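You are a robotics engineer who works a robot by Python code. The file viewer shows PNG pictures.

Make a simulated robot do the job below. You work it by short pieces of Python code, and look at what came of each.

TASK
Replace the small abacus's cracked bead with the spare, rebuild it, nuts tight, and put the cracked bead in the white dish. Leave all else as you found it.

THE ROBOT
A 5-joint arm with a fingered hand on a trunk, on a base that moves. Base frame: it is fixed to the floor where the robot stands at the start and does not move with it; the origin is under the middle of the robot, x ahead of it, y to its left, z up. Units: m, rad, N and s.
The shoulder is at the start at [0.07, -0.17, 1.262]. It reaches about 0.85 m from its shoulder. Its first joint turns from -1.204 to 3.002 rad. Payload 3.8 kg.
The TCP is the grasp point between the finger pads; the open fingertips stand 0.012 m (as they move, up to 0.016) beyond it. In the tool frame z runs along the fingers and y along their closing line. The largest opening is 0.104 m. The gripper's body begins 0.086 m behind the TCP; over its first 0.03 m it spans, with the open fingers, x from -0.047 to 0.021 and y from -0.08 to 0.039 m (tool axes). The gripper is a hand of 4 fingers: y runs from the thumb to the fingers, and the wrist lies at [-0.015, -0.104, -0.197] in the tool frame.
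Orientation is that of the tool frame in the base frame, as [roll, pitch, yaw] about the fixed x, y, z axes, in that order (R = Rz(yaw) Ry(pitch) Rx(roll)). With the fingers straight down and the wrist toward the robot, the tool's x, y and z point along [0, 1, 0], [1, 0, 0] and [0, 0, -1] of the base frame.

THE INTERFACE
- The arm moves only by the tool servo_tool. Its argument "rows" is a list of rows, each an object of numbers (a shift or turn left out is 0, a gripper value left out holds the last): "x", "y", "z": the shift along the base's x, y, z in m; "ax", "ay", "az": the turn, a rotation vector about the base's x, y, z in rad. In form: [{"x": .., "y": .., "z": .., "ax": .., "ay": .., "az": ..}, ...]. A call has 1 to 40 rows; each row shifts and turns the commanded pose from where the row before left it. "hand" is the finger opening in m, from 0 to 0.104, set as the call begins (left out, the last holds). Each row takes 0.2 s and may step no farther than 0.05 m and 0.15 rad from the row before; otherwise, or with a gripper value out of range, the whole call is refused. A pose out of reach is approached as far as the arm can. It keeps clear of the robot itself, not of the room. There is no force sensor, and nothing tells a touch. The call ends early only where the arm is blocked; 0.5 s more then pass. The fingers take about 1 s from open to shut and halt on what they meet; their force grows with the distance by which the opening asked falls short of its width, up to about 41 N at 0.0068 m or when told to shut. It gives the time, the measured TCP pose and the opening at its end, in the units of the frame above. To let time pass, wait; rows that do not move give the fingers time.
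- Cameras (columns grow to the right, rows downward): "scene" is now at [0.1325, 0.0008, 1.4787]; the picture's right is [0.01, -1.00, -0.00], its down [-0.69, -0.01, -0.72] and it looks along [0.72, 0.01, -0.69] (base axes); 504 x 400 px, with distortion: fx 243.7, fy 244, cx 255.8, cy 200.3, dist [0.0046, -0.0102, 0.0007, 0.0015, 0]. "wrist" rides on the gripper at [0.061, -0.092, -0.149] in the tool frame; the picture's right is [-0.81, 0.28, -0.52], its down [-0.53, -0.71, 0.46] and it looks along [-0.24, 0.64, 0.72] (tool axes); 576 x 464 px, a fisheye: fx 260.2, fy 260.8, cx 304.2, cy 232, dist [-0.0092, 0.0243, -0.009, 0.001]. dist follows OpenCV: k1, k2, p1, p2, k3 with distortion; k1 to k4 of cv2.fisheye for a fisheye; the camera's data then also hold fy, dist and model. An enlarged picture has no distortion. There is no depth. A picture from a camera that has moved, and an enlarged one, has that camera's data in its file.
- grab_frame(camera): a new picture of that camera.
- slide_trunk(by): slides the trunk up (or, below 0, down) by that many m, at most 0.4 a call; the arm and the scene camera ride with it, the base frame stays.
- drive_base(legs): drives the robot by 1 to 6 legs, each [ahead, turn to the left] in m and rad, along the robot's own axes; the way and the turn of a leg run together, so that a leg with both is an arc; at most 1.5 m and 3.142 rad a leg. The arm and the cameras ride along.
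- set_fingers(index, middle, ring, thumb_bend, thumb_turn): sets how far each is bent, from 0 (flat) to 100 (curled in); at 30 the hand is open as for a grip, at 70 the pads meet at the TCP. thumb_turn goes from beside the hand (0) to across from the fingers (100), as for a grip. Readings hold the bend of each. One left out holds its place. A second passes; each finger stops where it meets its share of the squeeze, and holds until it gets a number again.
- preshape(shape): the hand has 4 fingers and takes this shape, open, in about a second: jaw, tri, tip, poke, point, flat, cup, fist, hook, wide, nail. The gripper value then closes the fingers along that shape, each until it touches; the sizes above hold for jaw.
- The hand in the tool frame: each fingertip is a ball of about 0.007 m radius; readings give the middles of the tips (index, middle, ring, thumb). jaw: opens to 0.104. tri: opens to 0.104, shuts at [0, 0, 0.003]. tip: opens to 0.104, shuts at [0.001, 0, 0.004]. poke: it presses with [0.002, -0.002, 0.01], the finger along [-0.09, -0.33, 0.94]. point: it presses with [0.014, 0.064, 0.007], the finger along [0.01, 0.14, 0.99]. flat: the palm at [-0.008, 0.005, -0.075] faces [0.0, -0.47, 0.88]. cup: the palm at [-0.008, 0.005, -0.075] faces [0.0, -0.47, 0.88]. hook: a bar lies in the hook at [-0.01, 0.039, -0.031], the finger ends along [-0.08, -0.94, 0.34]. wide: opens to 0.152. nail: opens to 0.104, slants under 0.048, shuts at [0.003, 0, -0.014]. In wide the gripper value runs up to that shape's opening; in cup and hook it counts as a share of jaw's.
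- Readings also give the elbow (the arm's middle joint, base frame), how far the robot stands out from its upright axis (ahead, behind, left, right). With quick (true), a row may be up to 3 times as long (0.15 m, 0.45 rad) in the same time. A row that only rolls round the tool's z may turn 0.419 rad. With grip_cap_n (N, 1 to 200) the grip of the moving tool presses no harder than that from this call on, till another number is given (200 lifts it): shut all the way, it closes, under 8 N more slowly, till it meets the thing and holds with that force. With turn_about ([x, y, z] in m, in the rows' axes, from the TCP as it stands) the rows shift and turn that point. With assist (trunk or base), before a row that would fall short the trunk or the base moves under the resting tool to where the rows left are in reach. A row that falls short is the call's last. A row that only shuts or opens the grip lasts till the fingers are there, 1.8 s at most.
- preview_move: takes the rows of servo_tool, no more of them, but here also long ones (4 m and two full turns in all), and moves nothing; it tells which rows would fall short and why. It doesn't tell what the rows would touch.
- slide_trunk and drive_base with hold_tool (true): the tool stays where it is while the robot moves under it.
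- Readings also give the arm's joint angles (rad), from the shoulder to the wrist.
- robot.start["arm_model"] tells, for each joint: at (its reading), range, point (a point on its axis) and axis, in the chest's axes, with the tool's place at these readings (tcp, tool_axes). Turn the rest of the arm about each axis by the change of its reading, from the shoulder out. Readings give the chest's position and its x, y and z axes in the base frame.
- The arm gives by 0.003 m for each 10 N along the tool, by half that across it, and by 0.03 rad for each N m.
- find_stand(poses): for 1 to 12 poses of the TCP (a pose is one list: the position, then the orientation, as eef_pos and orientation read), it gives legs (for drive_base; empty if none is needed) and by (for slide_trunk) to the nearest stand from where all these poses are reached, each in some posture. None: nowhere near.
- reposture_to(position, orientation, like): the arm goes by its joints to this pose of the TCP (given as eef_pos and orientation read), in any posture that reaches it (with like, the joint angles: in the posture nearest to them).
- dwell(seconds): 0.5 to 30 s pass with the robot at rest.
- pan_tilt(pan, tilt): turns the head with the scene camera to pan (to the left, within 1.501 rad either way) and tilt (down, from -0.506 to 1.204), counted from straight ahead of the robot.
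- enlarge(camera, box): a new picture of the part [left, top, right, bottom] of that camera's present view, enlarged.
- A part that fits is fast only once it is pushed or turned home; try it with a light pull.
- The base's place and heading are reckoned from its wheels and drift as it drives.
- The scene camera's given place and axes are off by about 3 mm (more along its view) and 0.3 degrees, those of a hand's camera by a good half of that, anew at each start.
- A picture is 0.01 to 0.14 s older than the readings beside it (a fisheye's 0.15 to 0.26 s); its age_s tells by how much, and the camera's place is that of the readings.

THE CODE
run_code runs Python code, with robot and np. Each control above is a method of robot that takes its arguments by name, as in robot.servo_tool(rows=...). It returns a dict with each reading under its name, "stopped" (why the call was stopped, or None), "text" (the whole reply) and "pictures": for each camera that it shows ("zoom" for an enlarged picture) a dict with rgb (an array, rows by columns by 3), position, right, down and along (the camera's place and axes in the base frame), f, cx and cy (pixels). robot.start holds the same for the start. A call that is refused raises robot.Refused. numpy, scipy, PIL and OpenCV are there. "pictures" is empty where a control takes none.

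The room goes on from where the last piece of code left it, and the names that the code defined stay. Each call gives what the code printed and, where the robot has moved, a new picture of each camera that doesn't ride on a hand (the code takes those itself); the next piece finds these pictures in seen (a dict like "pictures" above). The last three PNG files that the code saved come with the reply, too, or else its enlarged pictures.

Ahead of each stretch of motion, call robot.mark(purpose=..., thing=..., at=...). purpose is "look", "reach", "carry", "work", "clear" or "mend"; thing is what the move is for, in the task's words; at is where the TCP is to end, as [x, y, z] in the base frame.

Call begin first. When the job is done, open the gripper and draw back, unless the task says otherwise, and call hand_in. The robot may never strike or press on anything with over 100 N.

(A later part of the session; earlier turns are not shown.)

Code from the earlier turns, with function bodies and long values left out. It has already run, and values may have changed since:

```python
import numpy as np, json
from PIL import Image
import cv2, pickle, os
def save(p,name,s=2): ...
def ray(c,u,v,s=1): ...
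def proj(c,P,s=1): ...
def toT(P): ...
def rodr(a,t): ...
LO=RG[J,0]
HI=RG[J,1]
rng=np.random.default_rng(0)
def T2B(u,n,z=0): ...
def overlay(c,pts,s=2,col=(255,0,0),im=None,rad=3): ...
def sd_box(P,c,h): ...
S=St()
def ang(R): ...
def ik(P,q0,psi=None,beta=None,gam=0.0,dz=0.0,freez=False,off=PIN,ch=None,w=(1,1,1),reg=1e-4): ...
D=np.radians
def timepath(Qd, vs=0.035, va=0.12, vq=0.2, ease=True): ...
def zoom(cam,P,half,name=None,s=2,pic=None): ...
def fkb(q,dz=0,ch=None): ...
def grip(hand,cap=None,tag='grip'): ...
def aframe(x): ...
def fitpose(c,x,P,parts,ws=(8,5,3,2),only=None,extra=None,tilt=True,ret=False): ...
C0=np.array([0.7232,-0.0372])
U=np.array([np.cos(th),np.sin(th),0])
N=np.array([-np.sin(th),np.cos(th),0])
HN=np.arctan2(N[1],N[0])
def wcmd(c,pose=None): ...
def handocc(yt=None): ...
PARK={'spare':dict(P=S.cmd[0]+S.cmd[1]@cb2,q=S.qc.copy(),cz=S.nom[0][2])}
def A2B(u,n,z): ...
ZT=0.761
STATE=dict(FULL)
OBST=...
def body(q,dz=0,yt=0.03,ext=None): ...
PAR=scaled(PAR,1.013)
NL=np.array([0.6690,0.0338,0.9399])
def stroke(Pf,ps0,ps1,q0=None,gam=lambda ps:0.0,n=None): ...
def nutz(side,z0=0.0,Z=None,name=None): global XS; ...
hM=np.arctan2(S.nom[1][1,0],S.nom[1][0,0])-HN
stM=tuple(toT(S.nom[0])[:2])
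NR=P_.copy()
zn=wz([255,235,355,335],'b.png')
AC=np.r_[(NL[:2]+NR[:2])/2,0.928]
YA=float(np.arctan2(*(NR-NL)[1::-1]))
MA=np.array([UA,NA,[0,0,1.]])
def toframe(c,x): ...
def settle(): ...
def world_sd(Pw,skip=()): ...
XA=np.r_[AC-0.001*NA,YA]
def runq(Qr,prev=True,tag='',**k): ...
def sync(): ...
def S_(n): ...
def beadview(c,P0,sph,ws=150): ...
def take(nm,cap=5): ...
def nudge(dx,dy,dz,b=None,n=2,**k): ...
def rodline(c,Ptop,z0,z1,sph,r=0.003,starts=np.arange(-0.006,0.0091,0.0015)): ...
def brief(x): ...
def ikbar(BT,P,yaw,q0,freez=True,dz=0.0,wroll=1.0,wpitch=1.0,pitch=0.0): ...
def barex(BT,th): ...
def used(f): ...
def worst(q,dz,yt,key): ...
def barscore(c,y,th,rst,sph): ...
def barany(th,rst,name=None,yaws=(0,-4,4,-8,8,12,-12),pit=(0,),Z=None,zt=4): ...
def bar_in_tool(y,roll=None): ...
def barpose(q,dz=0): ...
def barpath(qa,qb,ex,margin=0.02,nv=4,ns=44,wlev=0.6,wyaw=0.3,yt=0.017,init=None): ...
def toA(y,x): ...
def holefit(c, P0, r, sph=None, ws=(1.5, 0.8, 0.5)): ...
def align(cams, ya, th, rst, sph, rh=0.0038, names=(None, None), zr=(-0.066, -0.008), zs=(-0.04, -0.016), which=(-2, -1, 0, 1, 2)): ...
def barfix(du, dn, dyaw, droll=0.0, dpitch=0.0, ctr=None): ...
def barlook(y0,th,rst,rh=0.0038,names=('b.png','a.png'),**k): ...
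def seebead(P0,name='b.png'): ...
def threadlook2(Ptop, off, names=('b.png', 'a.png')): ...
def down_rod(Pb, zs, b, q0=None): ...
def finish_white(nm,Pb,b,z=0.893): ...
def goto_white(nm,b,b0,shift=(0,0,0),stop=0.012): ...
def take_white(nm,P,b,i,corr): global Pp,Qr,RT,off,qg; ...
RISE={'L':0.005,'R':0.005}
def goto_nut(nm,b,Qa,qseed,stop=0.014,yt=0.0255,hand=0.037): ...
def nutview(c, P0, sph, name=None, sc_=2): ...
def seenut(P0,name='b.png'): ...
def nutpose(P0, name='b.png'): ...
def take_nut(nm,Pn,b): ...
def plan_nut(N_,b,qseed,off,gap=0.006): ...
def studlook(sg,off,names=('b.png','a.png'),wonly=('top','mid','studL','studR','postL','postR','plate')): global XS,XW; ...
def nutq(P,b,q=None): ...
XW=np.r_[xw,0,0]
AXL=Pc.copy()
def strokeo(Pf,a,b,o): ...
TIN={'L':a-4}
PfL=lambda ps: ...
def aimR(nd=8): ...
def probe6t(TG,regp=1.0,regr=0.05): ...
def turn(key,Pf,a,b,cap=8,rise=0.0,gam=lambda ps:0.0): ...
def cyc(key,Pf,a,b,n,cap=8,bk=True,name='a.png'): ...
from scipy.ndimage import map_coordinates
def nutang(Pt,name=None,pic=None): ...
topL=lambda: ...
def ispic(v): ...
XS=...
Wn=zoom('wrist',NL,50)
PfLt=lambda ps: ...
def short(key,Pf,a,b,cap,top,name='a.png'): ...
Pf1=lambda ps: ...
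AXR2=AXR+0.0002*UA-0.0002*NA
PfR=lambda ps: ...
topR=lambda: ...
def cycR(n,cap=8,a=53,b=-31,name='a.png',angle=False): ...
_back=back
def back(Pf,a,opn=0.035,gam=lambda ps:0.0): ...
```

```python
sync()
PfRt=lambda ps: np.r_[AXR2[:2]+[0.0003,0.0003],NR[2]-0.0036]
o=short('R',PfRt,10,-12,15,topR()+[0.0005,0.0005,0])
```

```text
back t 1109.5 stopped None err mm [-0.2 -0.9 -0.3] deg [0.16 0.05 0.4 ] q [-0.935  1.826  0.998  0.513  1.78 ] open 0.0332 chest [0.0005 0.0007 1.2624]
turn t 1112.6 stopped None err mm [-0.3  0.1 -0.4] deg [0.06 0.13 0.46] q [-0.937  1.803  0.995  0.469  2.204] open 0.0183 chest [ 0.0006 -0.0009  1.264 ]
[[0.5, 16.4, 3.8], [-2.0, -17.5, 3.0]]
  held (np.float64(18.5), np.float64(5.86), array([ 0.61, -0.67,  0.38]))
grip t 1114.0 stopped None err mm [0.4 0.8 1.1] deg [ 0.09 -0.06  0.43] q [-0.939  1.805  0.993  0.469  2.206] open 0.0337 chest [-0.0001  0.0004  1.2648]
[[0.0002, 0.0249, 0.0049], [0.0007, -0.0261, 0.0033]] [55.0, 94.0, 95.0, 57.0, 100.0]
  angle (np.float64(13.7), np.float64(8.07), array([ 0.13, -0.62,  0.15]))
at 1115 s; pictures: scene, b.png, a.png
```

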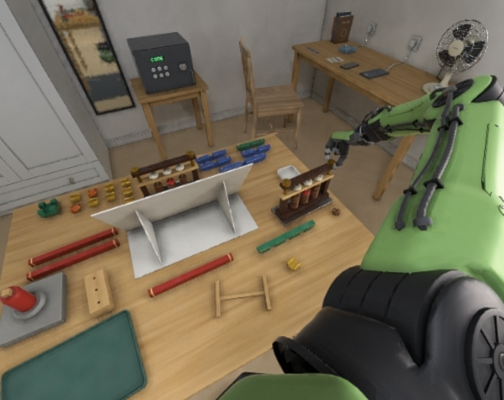

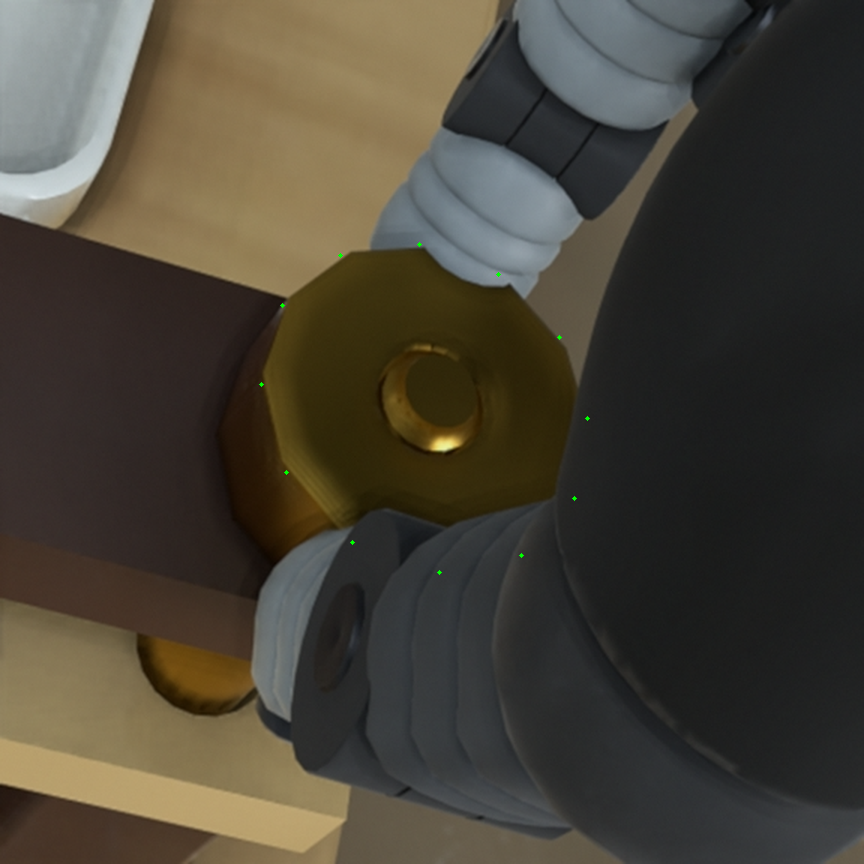

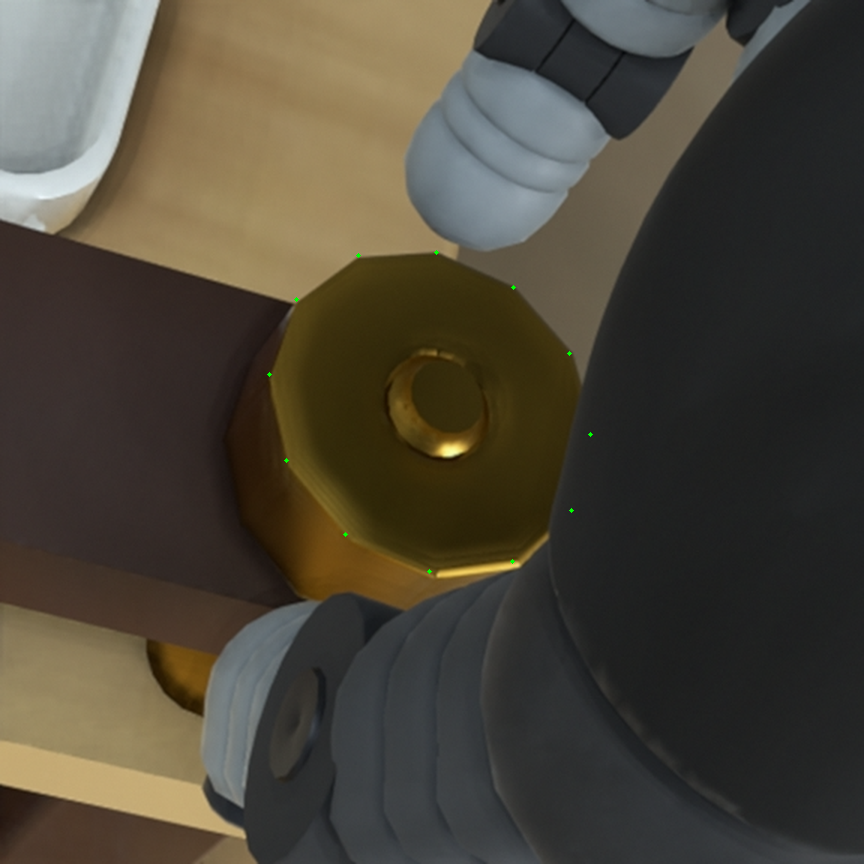

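```python
sync()
o=short('R',PfRt,10,-12,16,topR()+[0.0005,0.0005,0]); print(nutz('R',0.0),(MA@(XS[:3]-AC)*1000).round(1),np.degrees(XS[3]-YA).round(2))
```

```text
back t 1115.8 stopped None err mm [ 0.2  0.9 -0.4] deg [ 0.14 -0.24  0.24] q [-0.935  1.826  1.004  0.503  1.78 ] open 0.0337 chest [-0.0002  0.0004  1.2644]
turn t 1118.8 stopped None err mm [ 1.1 -0.7 -1.2] deg [ 0.04 -0.21  0.36] q [-0.939  1.805  0.995  0.466  2.206] open 0.0179 chest [0.0001 0.0005 1.2644]
[[0.1, 15.4, 3.7], [-1.5, -19.3, 3.4]]
  held (np.float64(8.9), np.float64(6.19), array([-0.01, -1.14,  0.29]))
grip t 1120.7 stopped None err mm [ 1.  -0.7 -1. ] deg [ 0.04 -0.21  0.36] q [-0.939  1.805  0.993  0.468  2.206] open 0.0375 chest [-0.0001  0.0005  1.2644]
[[0.0003, 0.0254, 0.0033], [0.0002, -0.0261, 0.0025]] [56.0, 93.0, 95.0, 56.0, 100.0]
  angle (np.float64(8.7), np.float64(8.32), array([-0.16, -0.33,  0.19]))
(np.float64(0.0), array([ 0.  , -0.16,  0.  ])) [ 2.2 -4.4 -1. ] -0.57
at 1121 s; pictures: scene, b.png, a.png
```

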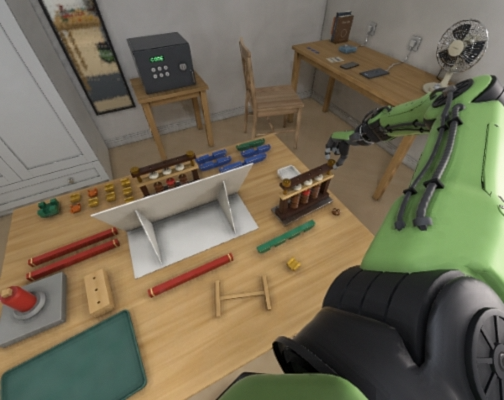

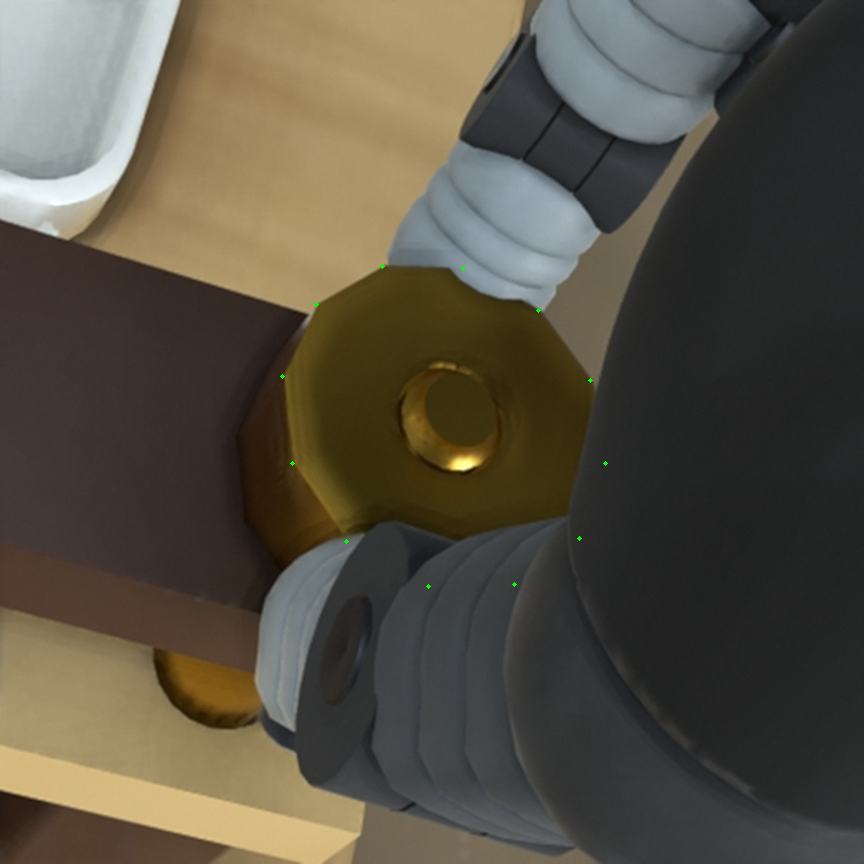

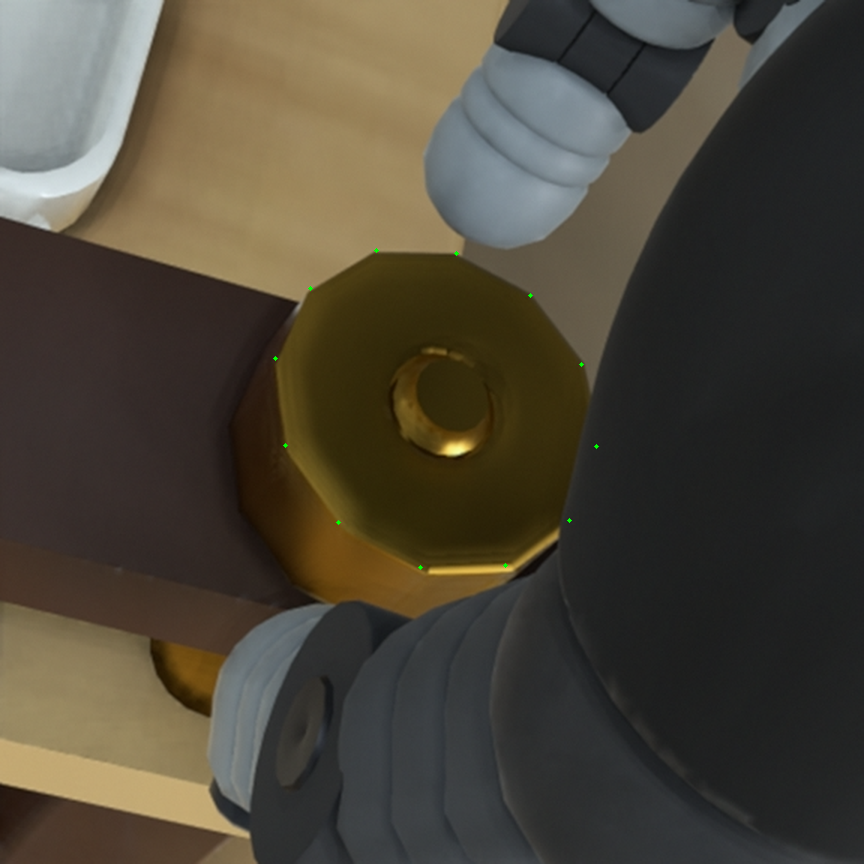

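```python
sync()
o=short('R',PfRt,23,-12,16,topR()+[0.0005,0.0005,0]); print(nutz('R',0.0),(MA@(XS[:3]-AC)*1000).round(1),np.degrees(XS[3]-YA).round(2))
```

```text
back t 1123.2 stopped None err mm [0.4 0.3 0.5] deg [-0.14 -0.08  0.32] q [-0.904  1.806  1.025  0.524  1.501] open 0.0375 chest [-0.      0.0005  1.2646]
turn t 1127.4 stopped None err mm [-0.1  0.9 -0.4] deg [ 0.06 -0.13  0.65] q [-0.935  1.801  0.997  0.471  2.199] open 0.0201 chest [0.0004 0.0009 1.2653]
[[-0.2, 16.7, 3.4], [-3.2, -18.2, 1.9]]
  held (np.float64(20.9), np.float64(5.66), array([ 0.54, -1.26,  0.17]))
grip t 1128.9 stopped None err mm [ 0.8 -0.6  1. ] deg [ 0.06 -0.13  0.25] q [-0.937  1.801  0.995  0.468  2.206] open 0.0363 chest [-0.0001  0.0004  1.2653]
[[0.0006, 0.0247, 0.0038], [-0.0002, -0.0259, 0.0036]] [56.0, 94.0, 95.0, 55.0, 100.0]
  angle (np.float64(23.2), np.float64(8.05), array([ 0.59, -0.2 ,  0.18]))
(np.float64(0.00016767136879671071), array([ 0.  , -0.17,  0.  ])) [ 2.4 -4.3 -1.2] -0.57
at 1129 s; pictures: scene, b.png, a.png
```

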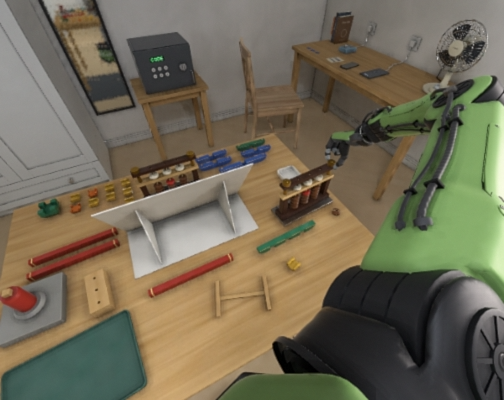

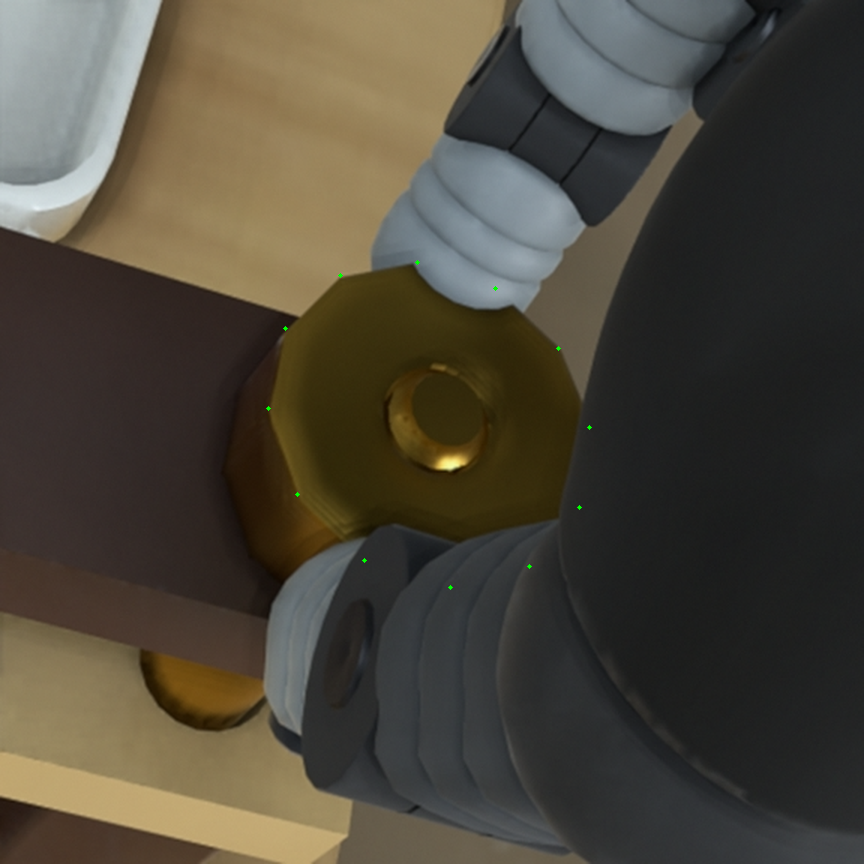

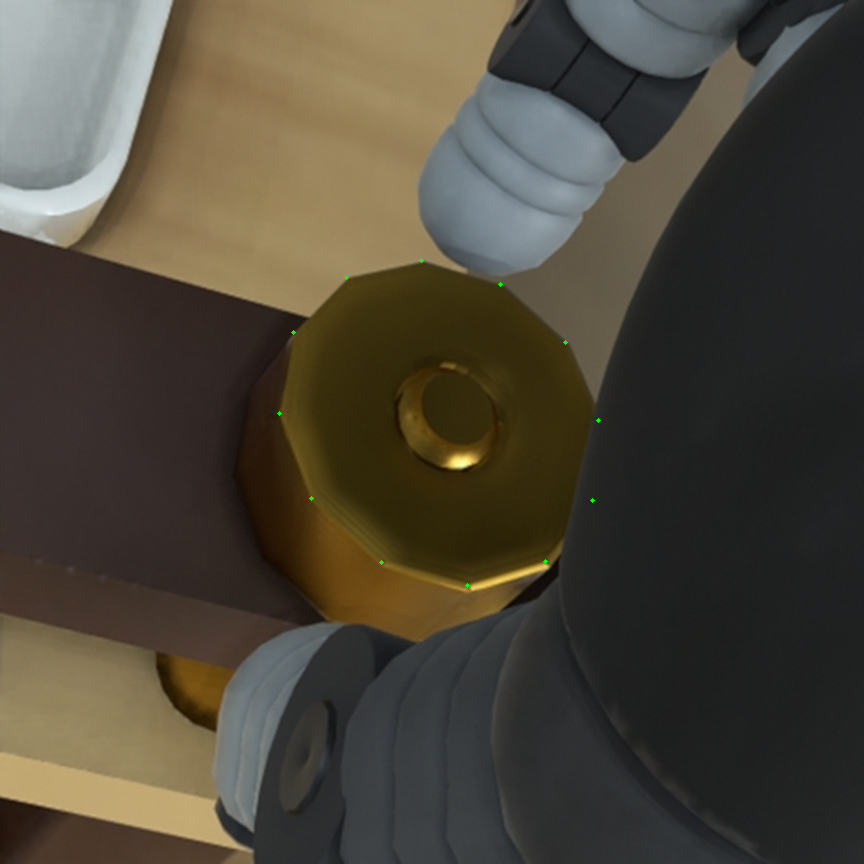

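```python
sync()
o=short('R',PfRt,23,-12,16,topR()+[0.0005,0.0005,0]); print(nutz('R',0.0),(MA@(XS[:3]-AC)*1000).round(1),np.degrees(XS[3]-YA).round(2))
```

```text
back t 1131.1 stopped None err mm [0.2 0.7 0.4] deg [-0.07 -0.32  0.48] q [-0.904  1.806  1.028  0.517  1.499] open 0.0363 chest [-0.0001  0.0004  1.2651]
turn t 1135.2 stopped None err mm [0.5 0.  0.5] deg [-0.11 -0.29  0.7 ] q [-0.935  1.801  0.995  0.469  2.196] open 0.0182 chest [0.0013 0.001  1.2643]
[[1.9, 15.1, 3.9], [-4.0, -17.9, 1.9]]
  held (np.float64(20.4), np.float64(6.06), array([ 0.27, -0.43,  0.15]))
grip t 1136.7 stopped None err mm [-0.5 -1.5  0.4] deg [-0.22 -0.21  0.38] q [-0.939  1.803  0.993  0.466  2.203] open 0.0359 chest [-0.0001  0.0002  1.2638]
[[-0.0001, 0.0255, 0.0039], [-0.0007, -0.026, 0.0023]] [55.0, 93.0, 95.0, 55.0, 100.0]
  angle (np.float64(22.9), np.float64(9.02), array([-0.5 ,  0.37,  0.15]))
(np.float64(0.00021008258494737396), array([ 0.  , -0.25,  0.  ])) [ 2.3 -4.3 -1.1] -0.56
at 1137 s; pictures: scene, b.png, a.png
```

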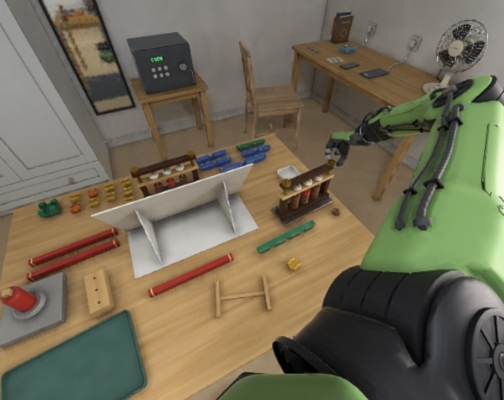

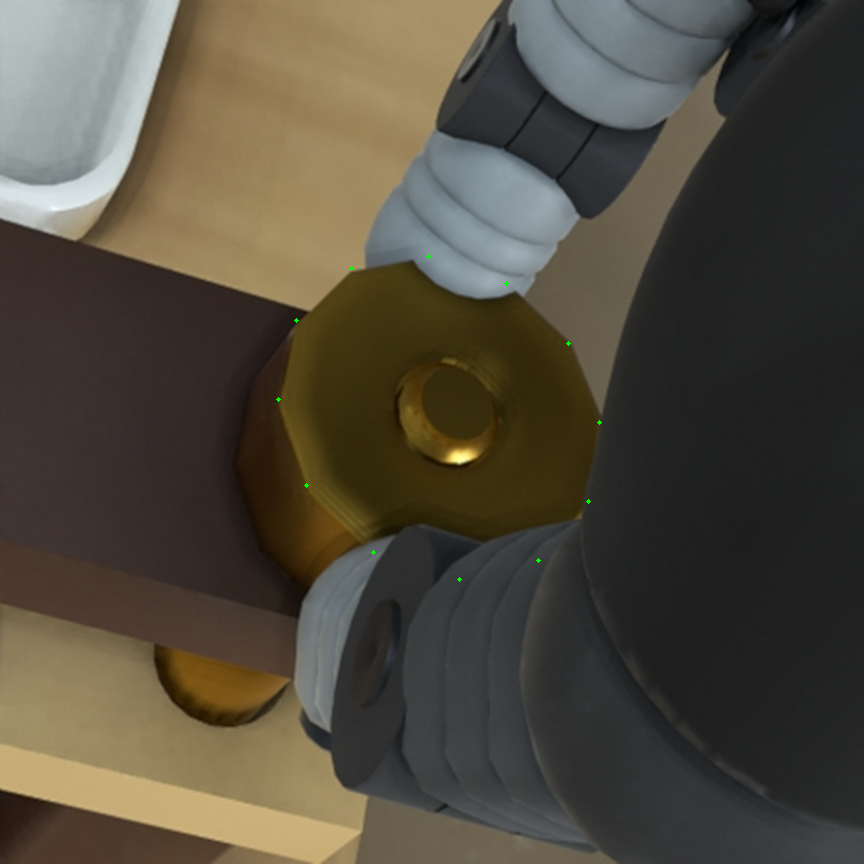

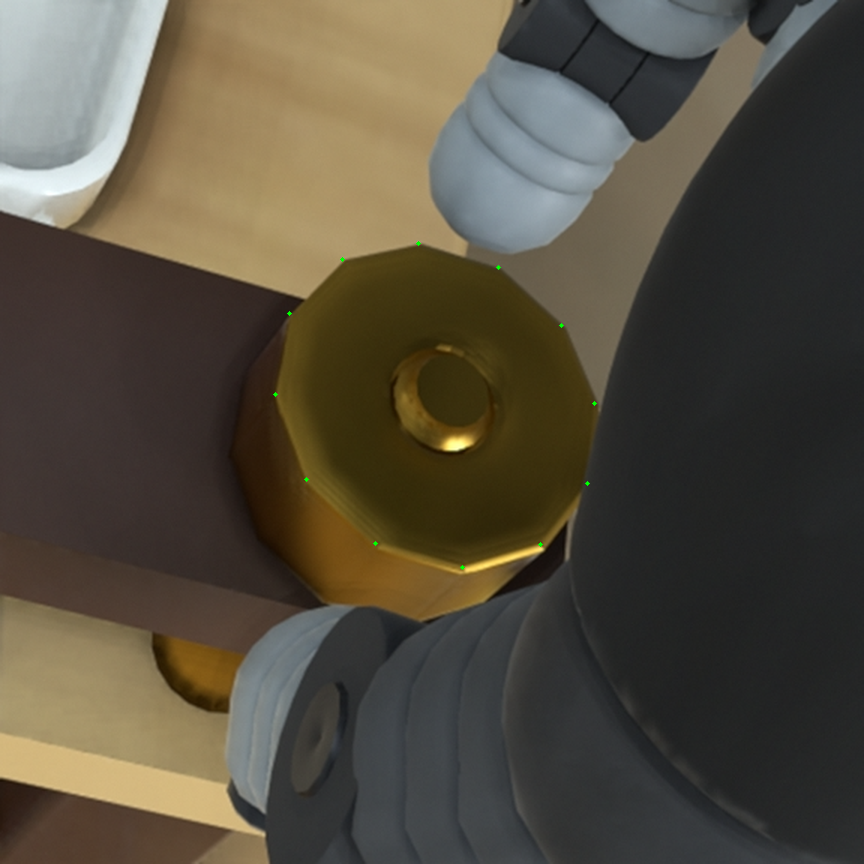

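```python
from scipy.optimize import minimize
def standout(c,Pt,name=None):
    im=cv2.GaussianBlur(c['rgb'].astype(np.float32),(0,0),0.6)
    samp=lambda P:np.stack([map_coordinates(im[...,k],proj(c,P)[:,::-1].T,order=1) for k in range(3)],1)
    ph,sc_,dd,_=nutang(Pt,pic=c); C=Pt+np.r_[dd[:2]*1e-3,0]
    a=np.linspace(0,2*np.pi,120,endpoint=False); e=np.c_[np.cos(a),np.sin(a),0*a]
    def sco(P,r,w=0.00012): return np.sqrt(np.linalg.norm(samp(P+(r-w)*e)-samp(P+(r+w)*e),axis=1)).mean()
    def fit(P,r,span):
        G=[(sco(P+[x,y,0],r),x,y) for x in span for y in span]; _,x,y=max(G)
        s=minimize(lambda v:-sco(P+[v[0]*1e-3,v[1]*1e-3,0],v[2]*1e-3),[x*1e3,y*1e3,r*1e3],method='Nelder-Mead',options=dict(initial_simplex=np.r_[[[x*1e3,y*1e3,r*1e3]],np.array([x*1e3,y*1e3,r*1e3])+0.1*np.eye(3)],xatol=0.003)); return P+[s.x[0]*1e-3,s.x[1]*1e-3,0],s.x[2]*1e-3
    Hc,rh=fit(C,0.00415,np.arange(-0.6,0.61,0.15)*1e-3)
    o=np.array(c['position']); v=C-o; v/=np.linalg.norm(v); hv=v[:2]/np.linalg.norm(v[:2]); tn=np.linalg.norm(v[:2])/-v[2]
    Dc,rd=fit(C+[0,0,0.002],0.00275,np.arange(-0.6,0.61,0.15)*1e-3)
    out=[2+((Dc-X)[:2]@hv)/tn*1e3 for X in (C,Hc)]; lat=[((Dc-X)[:2]@[-hv[1],hv[0]])*1e3 for X in (C,Hc)]
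    im2=overlay(c,np.r_[Hc+rh*e[::3],Dc+rd*e[::3]],3,(0,255,0),rad=1); p=proj(c,C)[0]*3; p=p.astype(int)
    print('phase',ph,'stand-out mm (by outline, by hole)',np.round(out,2),'lat',np.round(lat,2),'r',round(rh*1e3,2),round(rd*1e3,2),'view deg',round(np.degrees(np.arctan(tn)),1))
    return cv2.resize(im2[p[1]-180:p[1]+180,p[0]-180:p[0]+180],(500,500))
WR=zoom('wrist',NR,50)
ims=[standout(Wn,np.r_[AXL[:2],NL[2]-0.0005]),standout(WR,topR()),standout(o[3],topR()),standout(zn,NR)]
Image.fromarray(np.vstack([np.hstack(ims[:2]),np.hstack(ims[2:])])).save('a.png')
```

```text
phase 23.8 stand-out mm (by outline, by hole) [2.34 1.88] lat [-0.02  0.15] r 4.12 2.98 view deg 31.1
phase 22.1 stand-out mm (by outline, by hole) [2.16 1.81] lat [-0.3   0.01] r 4.17 3.0 view deg 32.5
phase 22.9 stand-out mm (by outline, by hole) [2.2  1.81] lat [-0.3  -0.03] r 4.14 2.96 view deg 32.0
phase 7.9 stand-out mm (by outline, by hole) [1.15 0.84] lat [-0.4  -0.15] r 4.17 3.3 view deg 29.9
at 1137 s; pictures: a.png
```

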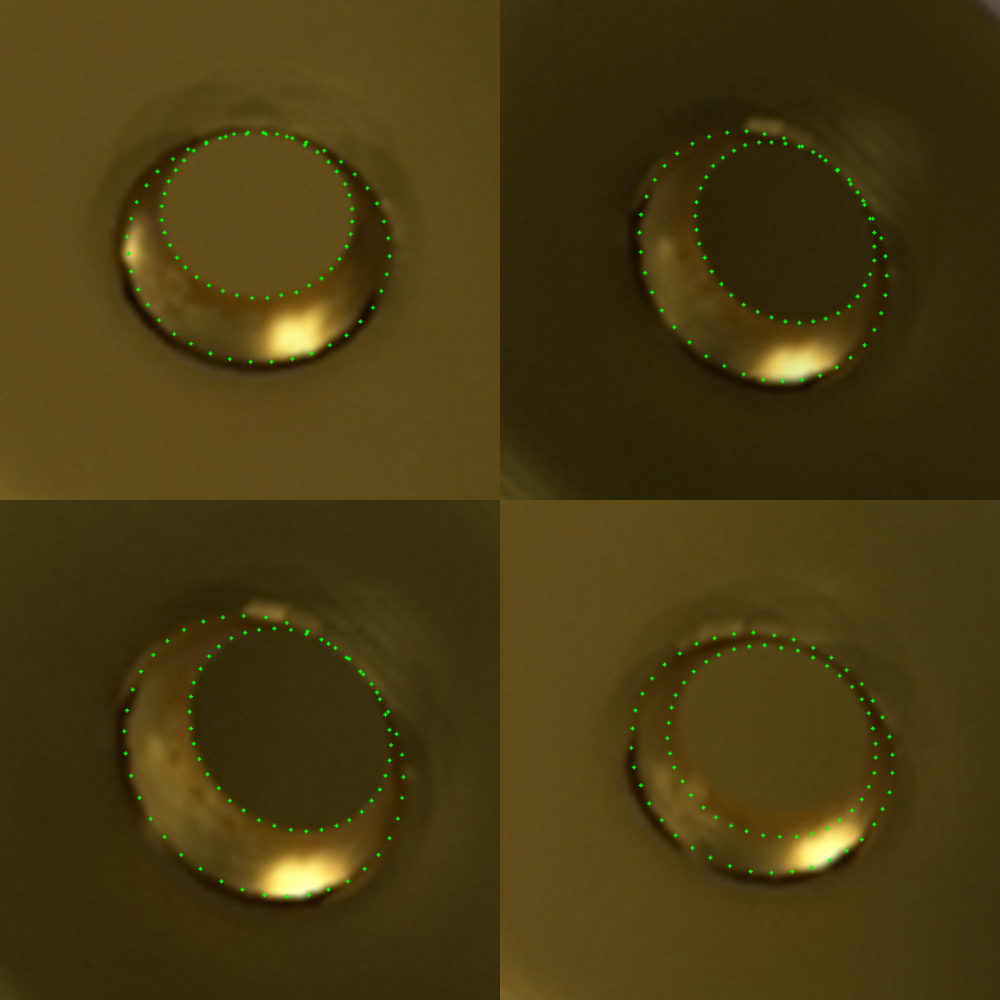

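```python
print(OBST,C0,U,N,ZT); 
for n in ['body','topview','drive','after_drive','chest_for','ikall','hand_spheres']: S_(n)
Pd=T2B(0.06,0.165,0.77) if T2B.__code__.co_argcount>=3 else None; print(Pd)
ZDs=zoom('scene',Pd,34,'a.png'); ZDw=wcmd(zoom('wrist',Pd,70)); save(ZDw,'b.png',1.6) if False else Image.fromarray(ZDw['rgb']).resize((1152,1152),Image.LANCZOS).save('b.png')
ZBs=zoom('scene',PARK['b0']['P'],24,'c.png')
```

```text
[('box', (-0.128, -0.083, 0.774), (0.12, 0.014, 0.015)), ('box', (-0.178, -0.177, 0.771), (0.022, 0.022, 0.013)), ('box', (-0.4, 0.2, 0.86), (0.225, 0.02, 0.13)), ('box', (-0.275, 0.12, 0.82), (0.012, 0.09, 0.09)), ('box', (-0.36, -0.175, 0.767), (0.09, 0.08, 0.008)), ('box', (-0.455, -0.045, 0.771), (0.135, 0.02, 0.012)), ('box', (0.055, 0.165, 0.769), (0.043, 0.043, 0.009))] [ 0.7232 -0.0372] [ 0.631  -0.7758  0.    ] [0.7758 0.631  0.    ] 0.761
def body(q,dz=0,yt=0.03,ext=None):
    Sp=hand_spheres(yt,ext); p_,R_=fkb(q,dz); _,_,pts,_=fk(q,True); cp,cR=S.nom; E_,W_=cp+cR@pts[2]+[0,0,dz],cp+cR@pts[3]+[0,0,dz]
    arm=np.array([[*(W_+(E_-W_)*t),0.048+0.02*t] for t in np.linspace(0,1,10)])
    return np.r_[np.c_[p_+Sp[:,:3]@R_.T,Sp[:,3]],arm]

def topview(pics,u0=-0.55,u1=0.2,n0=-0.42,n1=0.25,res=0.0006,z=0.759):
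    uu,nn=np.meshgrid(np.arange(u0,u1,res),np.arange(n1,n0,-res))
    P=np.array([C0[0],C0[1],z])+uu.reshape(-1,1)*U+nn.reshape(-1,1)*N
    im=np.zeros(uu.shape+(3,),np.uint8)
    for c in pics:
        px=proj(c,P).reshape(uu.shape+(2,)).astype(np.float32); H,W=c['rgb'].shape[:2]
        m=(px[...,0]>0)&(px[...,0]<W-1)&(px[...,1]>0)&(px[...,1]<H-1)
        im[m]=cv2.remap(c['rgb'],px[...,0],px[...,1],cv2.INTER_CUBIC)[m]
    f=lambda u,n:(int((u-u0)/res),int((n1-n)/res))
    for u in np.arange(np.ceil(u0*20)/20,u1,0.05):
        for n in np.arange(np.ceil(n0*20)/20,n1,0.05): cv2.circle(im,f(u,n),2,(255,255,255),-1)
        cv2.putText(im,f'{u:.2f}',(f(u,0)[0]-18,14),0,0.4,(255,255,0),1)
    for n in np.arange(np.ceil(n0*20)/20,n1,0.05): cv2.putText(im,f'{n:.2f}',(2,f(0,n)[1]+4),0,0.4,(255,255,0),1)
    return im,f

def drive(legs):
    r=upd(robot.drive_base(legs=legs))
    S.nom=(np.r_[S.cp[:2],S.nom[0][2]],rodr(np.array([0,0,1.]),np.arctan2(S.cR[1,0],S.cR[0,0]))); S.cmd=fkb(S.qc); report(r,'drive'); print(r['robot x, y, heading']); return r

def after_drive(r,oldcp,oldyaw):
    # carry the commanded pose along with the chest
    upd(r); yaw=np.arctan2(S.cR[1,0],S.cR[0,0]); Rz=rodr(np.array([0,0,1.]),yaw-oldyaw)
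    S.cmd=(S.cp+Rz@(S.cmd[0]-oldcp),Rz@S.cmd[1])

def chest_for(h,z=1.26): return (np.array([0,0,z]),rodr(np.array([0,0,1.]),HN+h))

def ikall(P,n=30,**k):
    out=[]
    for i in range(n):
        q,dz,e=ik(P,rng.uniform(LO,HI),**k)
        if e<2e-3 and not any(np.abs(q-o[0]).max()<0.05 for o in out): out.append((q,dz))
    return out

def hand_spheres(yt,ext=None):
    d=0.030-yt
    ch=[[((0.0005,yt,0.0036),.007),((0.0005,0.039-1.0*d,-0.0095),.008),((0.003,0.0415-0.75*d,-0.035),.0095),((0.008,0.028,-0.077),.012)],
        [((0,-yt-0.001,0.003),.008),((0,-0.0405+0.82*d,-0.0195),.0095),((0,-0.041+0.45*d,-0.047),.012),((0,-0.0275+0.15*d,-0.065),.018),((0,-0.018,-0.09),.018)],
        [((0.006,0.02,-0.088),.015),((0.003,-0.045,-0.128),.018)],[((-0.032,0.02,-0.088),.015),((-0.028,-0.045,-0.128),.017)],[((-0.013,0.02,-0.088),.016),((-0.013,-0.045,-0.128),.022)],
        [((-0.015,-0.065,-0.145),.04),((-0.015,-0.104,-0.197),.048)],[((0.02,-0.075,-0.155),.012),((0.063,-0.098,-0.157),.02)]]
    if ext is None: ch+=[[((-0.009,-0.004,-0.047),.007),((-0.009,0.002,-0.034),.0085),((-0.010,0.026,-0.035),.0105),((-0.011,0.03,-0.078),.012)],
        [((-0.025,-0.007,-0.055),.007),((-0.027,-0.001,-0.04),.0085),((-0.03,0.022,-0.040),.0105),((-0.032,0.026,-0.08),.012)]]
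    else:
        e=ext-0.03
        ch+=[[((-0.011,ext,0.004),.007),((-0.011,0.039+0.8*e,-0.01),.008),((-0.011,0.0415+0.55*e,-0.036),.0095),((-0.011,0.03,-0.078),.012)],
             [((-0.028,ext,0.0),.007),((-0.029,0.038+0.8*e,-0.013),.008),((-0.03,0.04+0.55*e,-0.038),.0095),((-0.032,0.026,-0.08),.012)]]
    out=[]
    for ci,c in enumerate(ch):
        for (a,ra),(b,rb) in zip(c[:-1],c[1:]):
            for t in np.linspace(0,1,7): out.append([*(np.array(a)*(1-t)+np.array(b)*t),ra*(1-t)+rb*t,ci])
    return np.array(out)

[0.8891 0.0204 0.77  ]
at 1137 s; pictures: a.png, b.png, c.png
```

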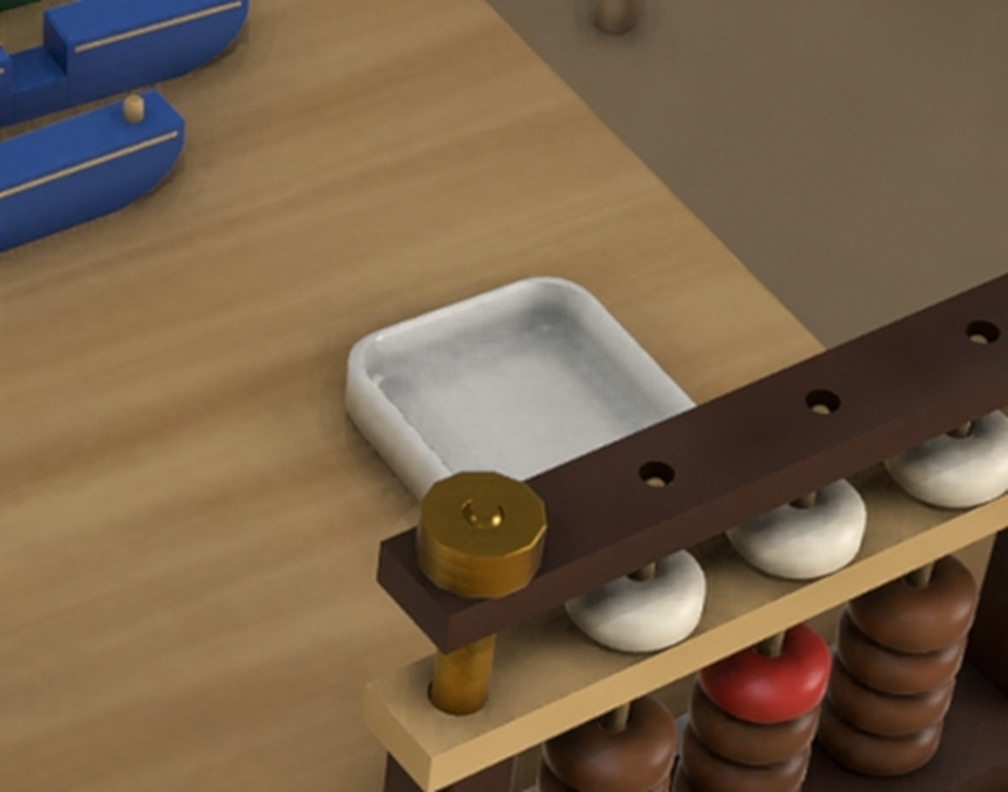

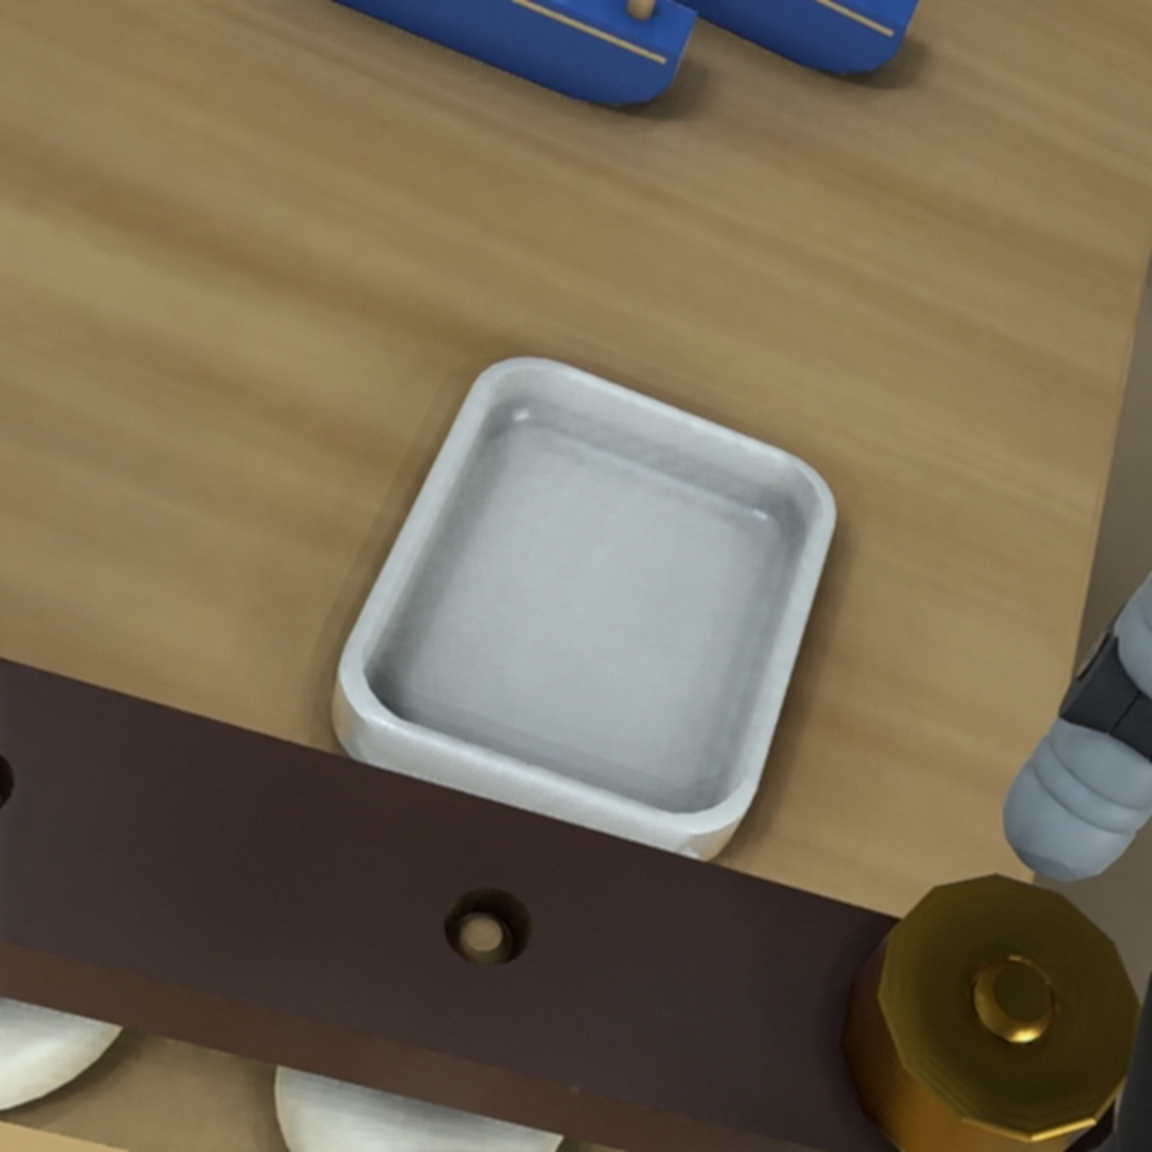

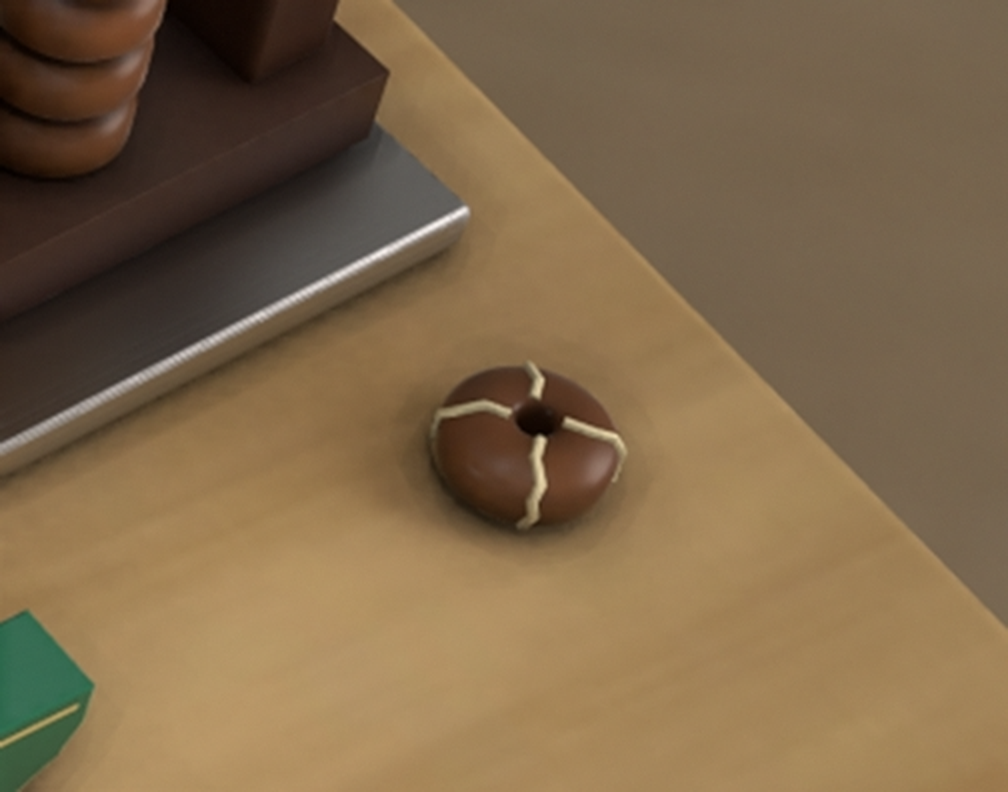

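```python
ho=handocc()
Zw=wcmd(zoom('wrist',A2B(0.04,0,-0.01),110)); xw,n1,m1=fitpose(Zw,XW[:4],PAR,STATE,(10,6,3,2),only=('top','mid','studL','studR','postL','postR','plate'),extra=ho,ret=True,tilt=False)
print((MA@(xw[:3]-AC)*1000).round(1),np.degrees(xw[3]-YA).round(2),n1,m1,XA)
cw=toframe(ZDw,xw); cs=toframe(ZDs,XS[:4])
Wp={'L':[(470,388),(405,525),(343,660)],'F':[(560,362),(680,410),(790,455)],'R':[(835,525),(795,660),(757,790)],'Ni':[(410,724),(530,768),(660,810)],'Li':[(485,420),(430,535),(368,665)]}
Sp_={'F':[(375,333),(450,305),(525,279)],'R':[(592,294),(640,348),(692,404)]}
def onplane(c,px,z):
    v=ray(c,np.array(px)/2.0-0.25); v=np.atleast_2d(v); o=np.array(c['position']); return o+v*((z-o[2])/v[:,2])[:,None]
for z in (-0.155,-0.150,-0.145,-0.140):
    print(z,{k:(np.vstack([onplane(cw,p,z) for p in v])[:,0 if k[0] in 'LR' else 1]*1000).round(1).tolist() for k,v in Wp.items()},'| scene',{k:(np.vstack([onplane(cs,p,z) for p in v])[:,0 if k in 'LR' else 1]*1000).round(1).tolist() for k,v in Sp_.items()})
# foot of the outer wall
for z in (-0.168,-0.166): print('foot',z,(onplane(cw,(334,722),z)*1000).round(1),(onplane(cs,(348,412),z)*1000).round(1),(onplane(cs,(415,497),z)*1000).round(1),'floor',(onplane(cw,(640,465),z+0.004)*1000).round(1))
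```

```text
[-1.3  0.7  3.2] -0.81 236 0.3037123235249818 [ 0.7266 -0.0384  0.928  -0.8866]
Traceback (most recent call last):
  File "code332", line 10, in <module>
    print(z,{k:(np.vstack([onplane(cw,p,z) for p in v])[:,0 if k[0] in 'LR' else 1]*1000).round(1).tolist() for k,v in Wp.items()},'| scene',{k:(np.vstack([onplane(cs,p,z) for p in v])[:,0 if k in 'LR' else 1]*1000).round(1).tolist() for k,v in Sp_.items()})
                           ~~~~~~~^^^^^^^^
  File "code332", line 8, in onplane
    v=ray(c,np.array(px)/2.0-0.25); v=np.atleast_2d(v); o=np.array(c['position']); return o+v*((z-o[2])/v[:,2])[:,None]
TypeError: ray() missing 1 required positional argument: 'v'
at 1137 s; pictures: 3928_zoom.png
```

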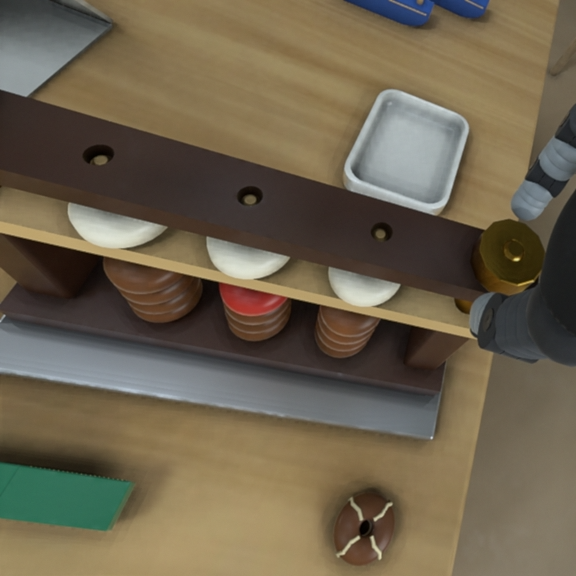

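```python
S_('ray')
def onplane(c,px,z):
    r_=ray(c,px[0]/2-0.25,px[1]/2-0.25); v=np.array(r_[1] if isinstance(r_,tuple) else r_); o=np.array(c['position']); return o+v*((z-o[2])/v[2])
for z in (-0.155,-0.150,-0.145,-0.140):
    print(z,{k:(np.vstack([onplane(cw,p,z) for p in v])[:,0 if k[0] in 'LR' else 1]*1000).round(1).tolist() for k,v in Wp.items()},'| scene',{k:(np.vstack([onplane(cs,p,z) for p in v])[:,0 if k in 'LR' else 1]*1000).round(1).tolist() for k,v in Sp_.items()})
for z in (-0.168,-0.166): print('foot',z,(onplane(cw,(334,722),z)*1000).round(1),(onplane(cs,(348,412),z)*1000).round(1),(onplane(cs,(415,497),z)*1000).round(1),'floor',(onplane(cw,(640,465),z+0.004)*1000).round(1))
```

```text
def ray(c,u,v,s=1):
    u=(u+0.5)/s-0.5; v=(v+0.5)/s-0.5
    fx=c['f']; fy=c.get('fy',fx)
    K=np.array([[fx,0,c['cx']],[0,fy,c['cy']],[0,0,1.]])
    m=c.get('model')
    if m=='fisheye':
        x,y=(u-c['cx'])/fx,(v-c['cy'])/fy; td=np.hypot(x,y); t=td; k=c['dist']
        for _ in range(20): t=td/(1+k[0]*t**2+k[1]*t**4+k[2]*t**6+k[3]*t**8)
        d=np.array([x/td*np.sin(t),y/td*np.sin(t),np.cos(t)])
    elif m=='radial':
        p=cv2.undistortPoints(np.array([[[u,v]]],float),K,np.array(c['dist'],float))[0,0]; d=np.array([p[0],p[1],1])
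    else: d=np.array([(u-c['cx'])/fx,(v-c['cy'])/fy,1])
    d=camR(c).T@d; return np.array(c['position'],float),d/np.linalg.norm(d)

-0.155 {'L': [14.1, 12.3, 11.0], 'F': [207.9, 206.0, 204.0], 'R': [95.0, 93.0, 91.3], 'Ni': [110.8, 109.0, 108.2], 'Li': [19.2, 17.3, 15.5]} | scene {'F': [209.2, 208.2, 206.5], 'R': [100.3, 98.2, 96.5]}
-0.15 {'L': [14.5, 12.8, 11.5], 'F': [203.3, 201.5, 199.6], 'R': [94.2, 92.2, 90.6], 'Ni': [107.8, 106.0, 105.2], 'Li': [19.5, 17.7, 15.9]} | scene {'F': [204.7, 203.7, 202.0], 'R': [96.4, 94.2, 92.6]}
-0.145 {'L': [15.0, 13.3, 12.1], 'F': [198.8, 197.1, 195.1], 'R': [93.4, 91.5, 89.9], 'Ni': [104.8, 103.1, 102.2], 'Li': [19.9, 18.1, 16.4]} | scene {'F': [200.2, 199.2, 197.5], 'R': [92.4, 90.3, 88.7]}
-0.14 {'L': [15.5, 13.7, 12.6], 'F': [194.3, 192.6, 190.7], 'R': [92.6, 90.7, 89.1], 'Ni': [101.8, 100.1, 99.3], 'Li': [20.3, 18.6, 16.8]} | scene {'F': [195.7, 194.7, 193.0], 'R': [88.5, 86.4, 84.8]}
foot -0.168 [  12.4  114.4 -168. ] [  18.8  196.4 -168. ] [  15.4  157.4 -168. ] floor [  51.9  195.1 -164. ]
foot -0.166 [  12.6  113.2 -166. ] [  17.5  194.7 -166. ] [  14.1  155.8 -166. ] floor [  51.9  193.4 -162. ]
at 1137 s; pictures: none, as the robot has not moved
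```

```python
tA,RA_=aframe(XA); PD=tA+RA_@np.array([0.052,0.149,0]); PD[2]=0.7725; print(PD,toT(PD))
OBST[-1]=('box',(*toT(PD)[:2],0.763),(0.039,0.05,0.002))
print(hM,stM,S.nom)
def dish_sd(Pw):
    Y=(Pw-PD)@RA_; a=D(-2.3); Y=Y@rodr(np.array([0,0,1.]),a); Y[:,2]=Pw[:,2]
    o=[sd_box(Y,np.array([s*0.0368,0,0.7715]),np.array([0.0025,0.0495,0.0108])) for s in (-1,1)]+[sd_box(Y,np.array([0,s*0.0473,0.7715]),np.array([0.039,0.0025,0.0108])) for s in (-1,1)]
    return np.min(o,0)
if '_wsd' not in globals(): _wsd=world_sd
def world_sd(Pw,skip=()):
    o=_wsd(Pw,skip); 
    if 'dish' not in skip: o['dish']=dish_sd(Pw)
    return o
def minc(q,dz=0,yt=0.023,ch=None,skip=()):
    nom=S.nom
    if ch is not None: S.nom=ch
    B=body(q,dz,yt); S.nom=nom; o={k:(v-B[:,3]).min()*1000 for k,v in world_sd(B[:,:3],skip).items()}
    return o
for dz in (0,-0.05,-0.1,-0.15,-0.2,-0.25,-0.3):
    best=[]
    for i in range(25):
        q,_,e=ik(PD,rng.uniform(LO,HI),gam=None,dz=dz)
        if e<1e-3:
            o=minc(q,dz); k=min(o,key=o.get); best.append((round(o[k],1),k,np.round(q,2).tolist(),np.degrees(ang(fkb(q)[1])-[HN,0,0]).round().tolist()))
    print(dz,len(best),sorted(best)[::-1][:2])
```

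```text
[0.8749 0.0155 0.7725] [0.0548 0.151  0.7725]
0.17861450898432785 (np.float64(-0.4855722275326433), np.float64(-0.5385599890903398)) (array([-0.0003, -0.0004,  1.2623]), array([[ 0.6514, -0.7588,  0.    ],
       [ 0.7588,  0.6514,  0.    ],
       [ 0.    ,  0.    ,  1.    ]]))
0 0 []
-0.05 24 [(np.float64(-12.9), 'nutL', [0.87, 0.65, 0.26, -0.49, 0.3], [-31.0, -11.0, -10.0]), (np.float64(-22.1), 'pin-1', [0.87, 0.62, 0.27, -0.83, 2.7], [-142.0, 41.0, 41.0])]
-0.1 21 [(np.float64(0.1), 'ob6', [1.09, 0.67, 0.13, -0.65, -0.06], [-22.0, -19.0, 0.0]), (np.float64(-0.6), 'ob6', [1.04, 0.67, 0.21, -0.71, 0.15], [-31.0, -13.0, -2.0])]
-0.15 21 [(np.float64(-6.0), 'dish', [1.21, 0.73, 0.11, -0.91, 0.85], [-71.0, 11.0, 8.0]), (np.float64(-36.8), 'table', [0.3, 0.82, 0.69, 0.58, 0.0], [43.0, -63.0, -39.0])]
-0.2 23 [(np.float64(-1.7), 'ob6', [1.33, 0.74, 0.11, -0.96, 0.19], [-41.0, -3.0, 5.0]), (np.float64(-8.9), 'pin-1', [1.23, 0.69, 0.27, -1.03, -0.44], [-10.0, -25.0, 12.0])]
-0.25 25 [(np.float64(-10.9), 'nutL', [1.32, 0.75, 0.31, -1.17, 0.19], [-42.0, -4.0, 6.0]), (np.float64(-13.1), 'nutL', [1.32, 0.74, 0.31, -1.16, 0.03], [-34.0, -9.0, 6.0])]
-0.3 23 [(np.float64(-34.4), 'stack1', [0.08, 1.2, 1.38, -0.4, 1.63], [-46.0, 31.0, -40.0]), (np.float64(-35.8), 'stack1', [0.15, 1.1, 1.45, -0.44, 0.11], [28.0, -63.0, -22.0])]
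at 1137 s; pictures: none, as the robot has not moved
```

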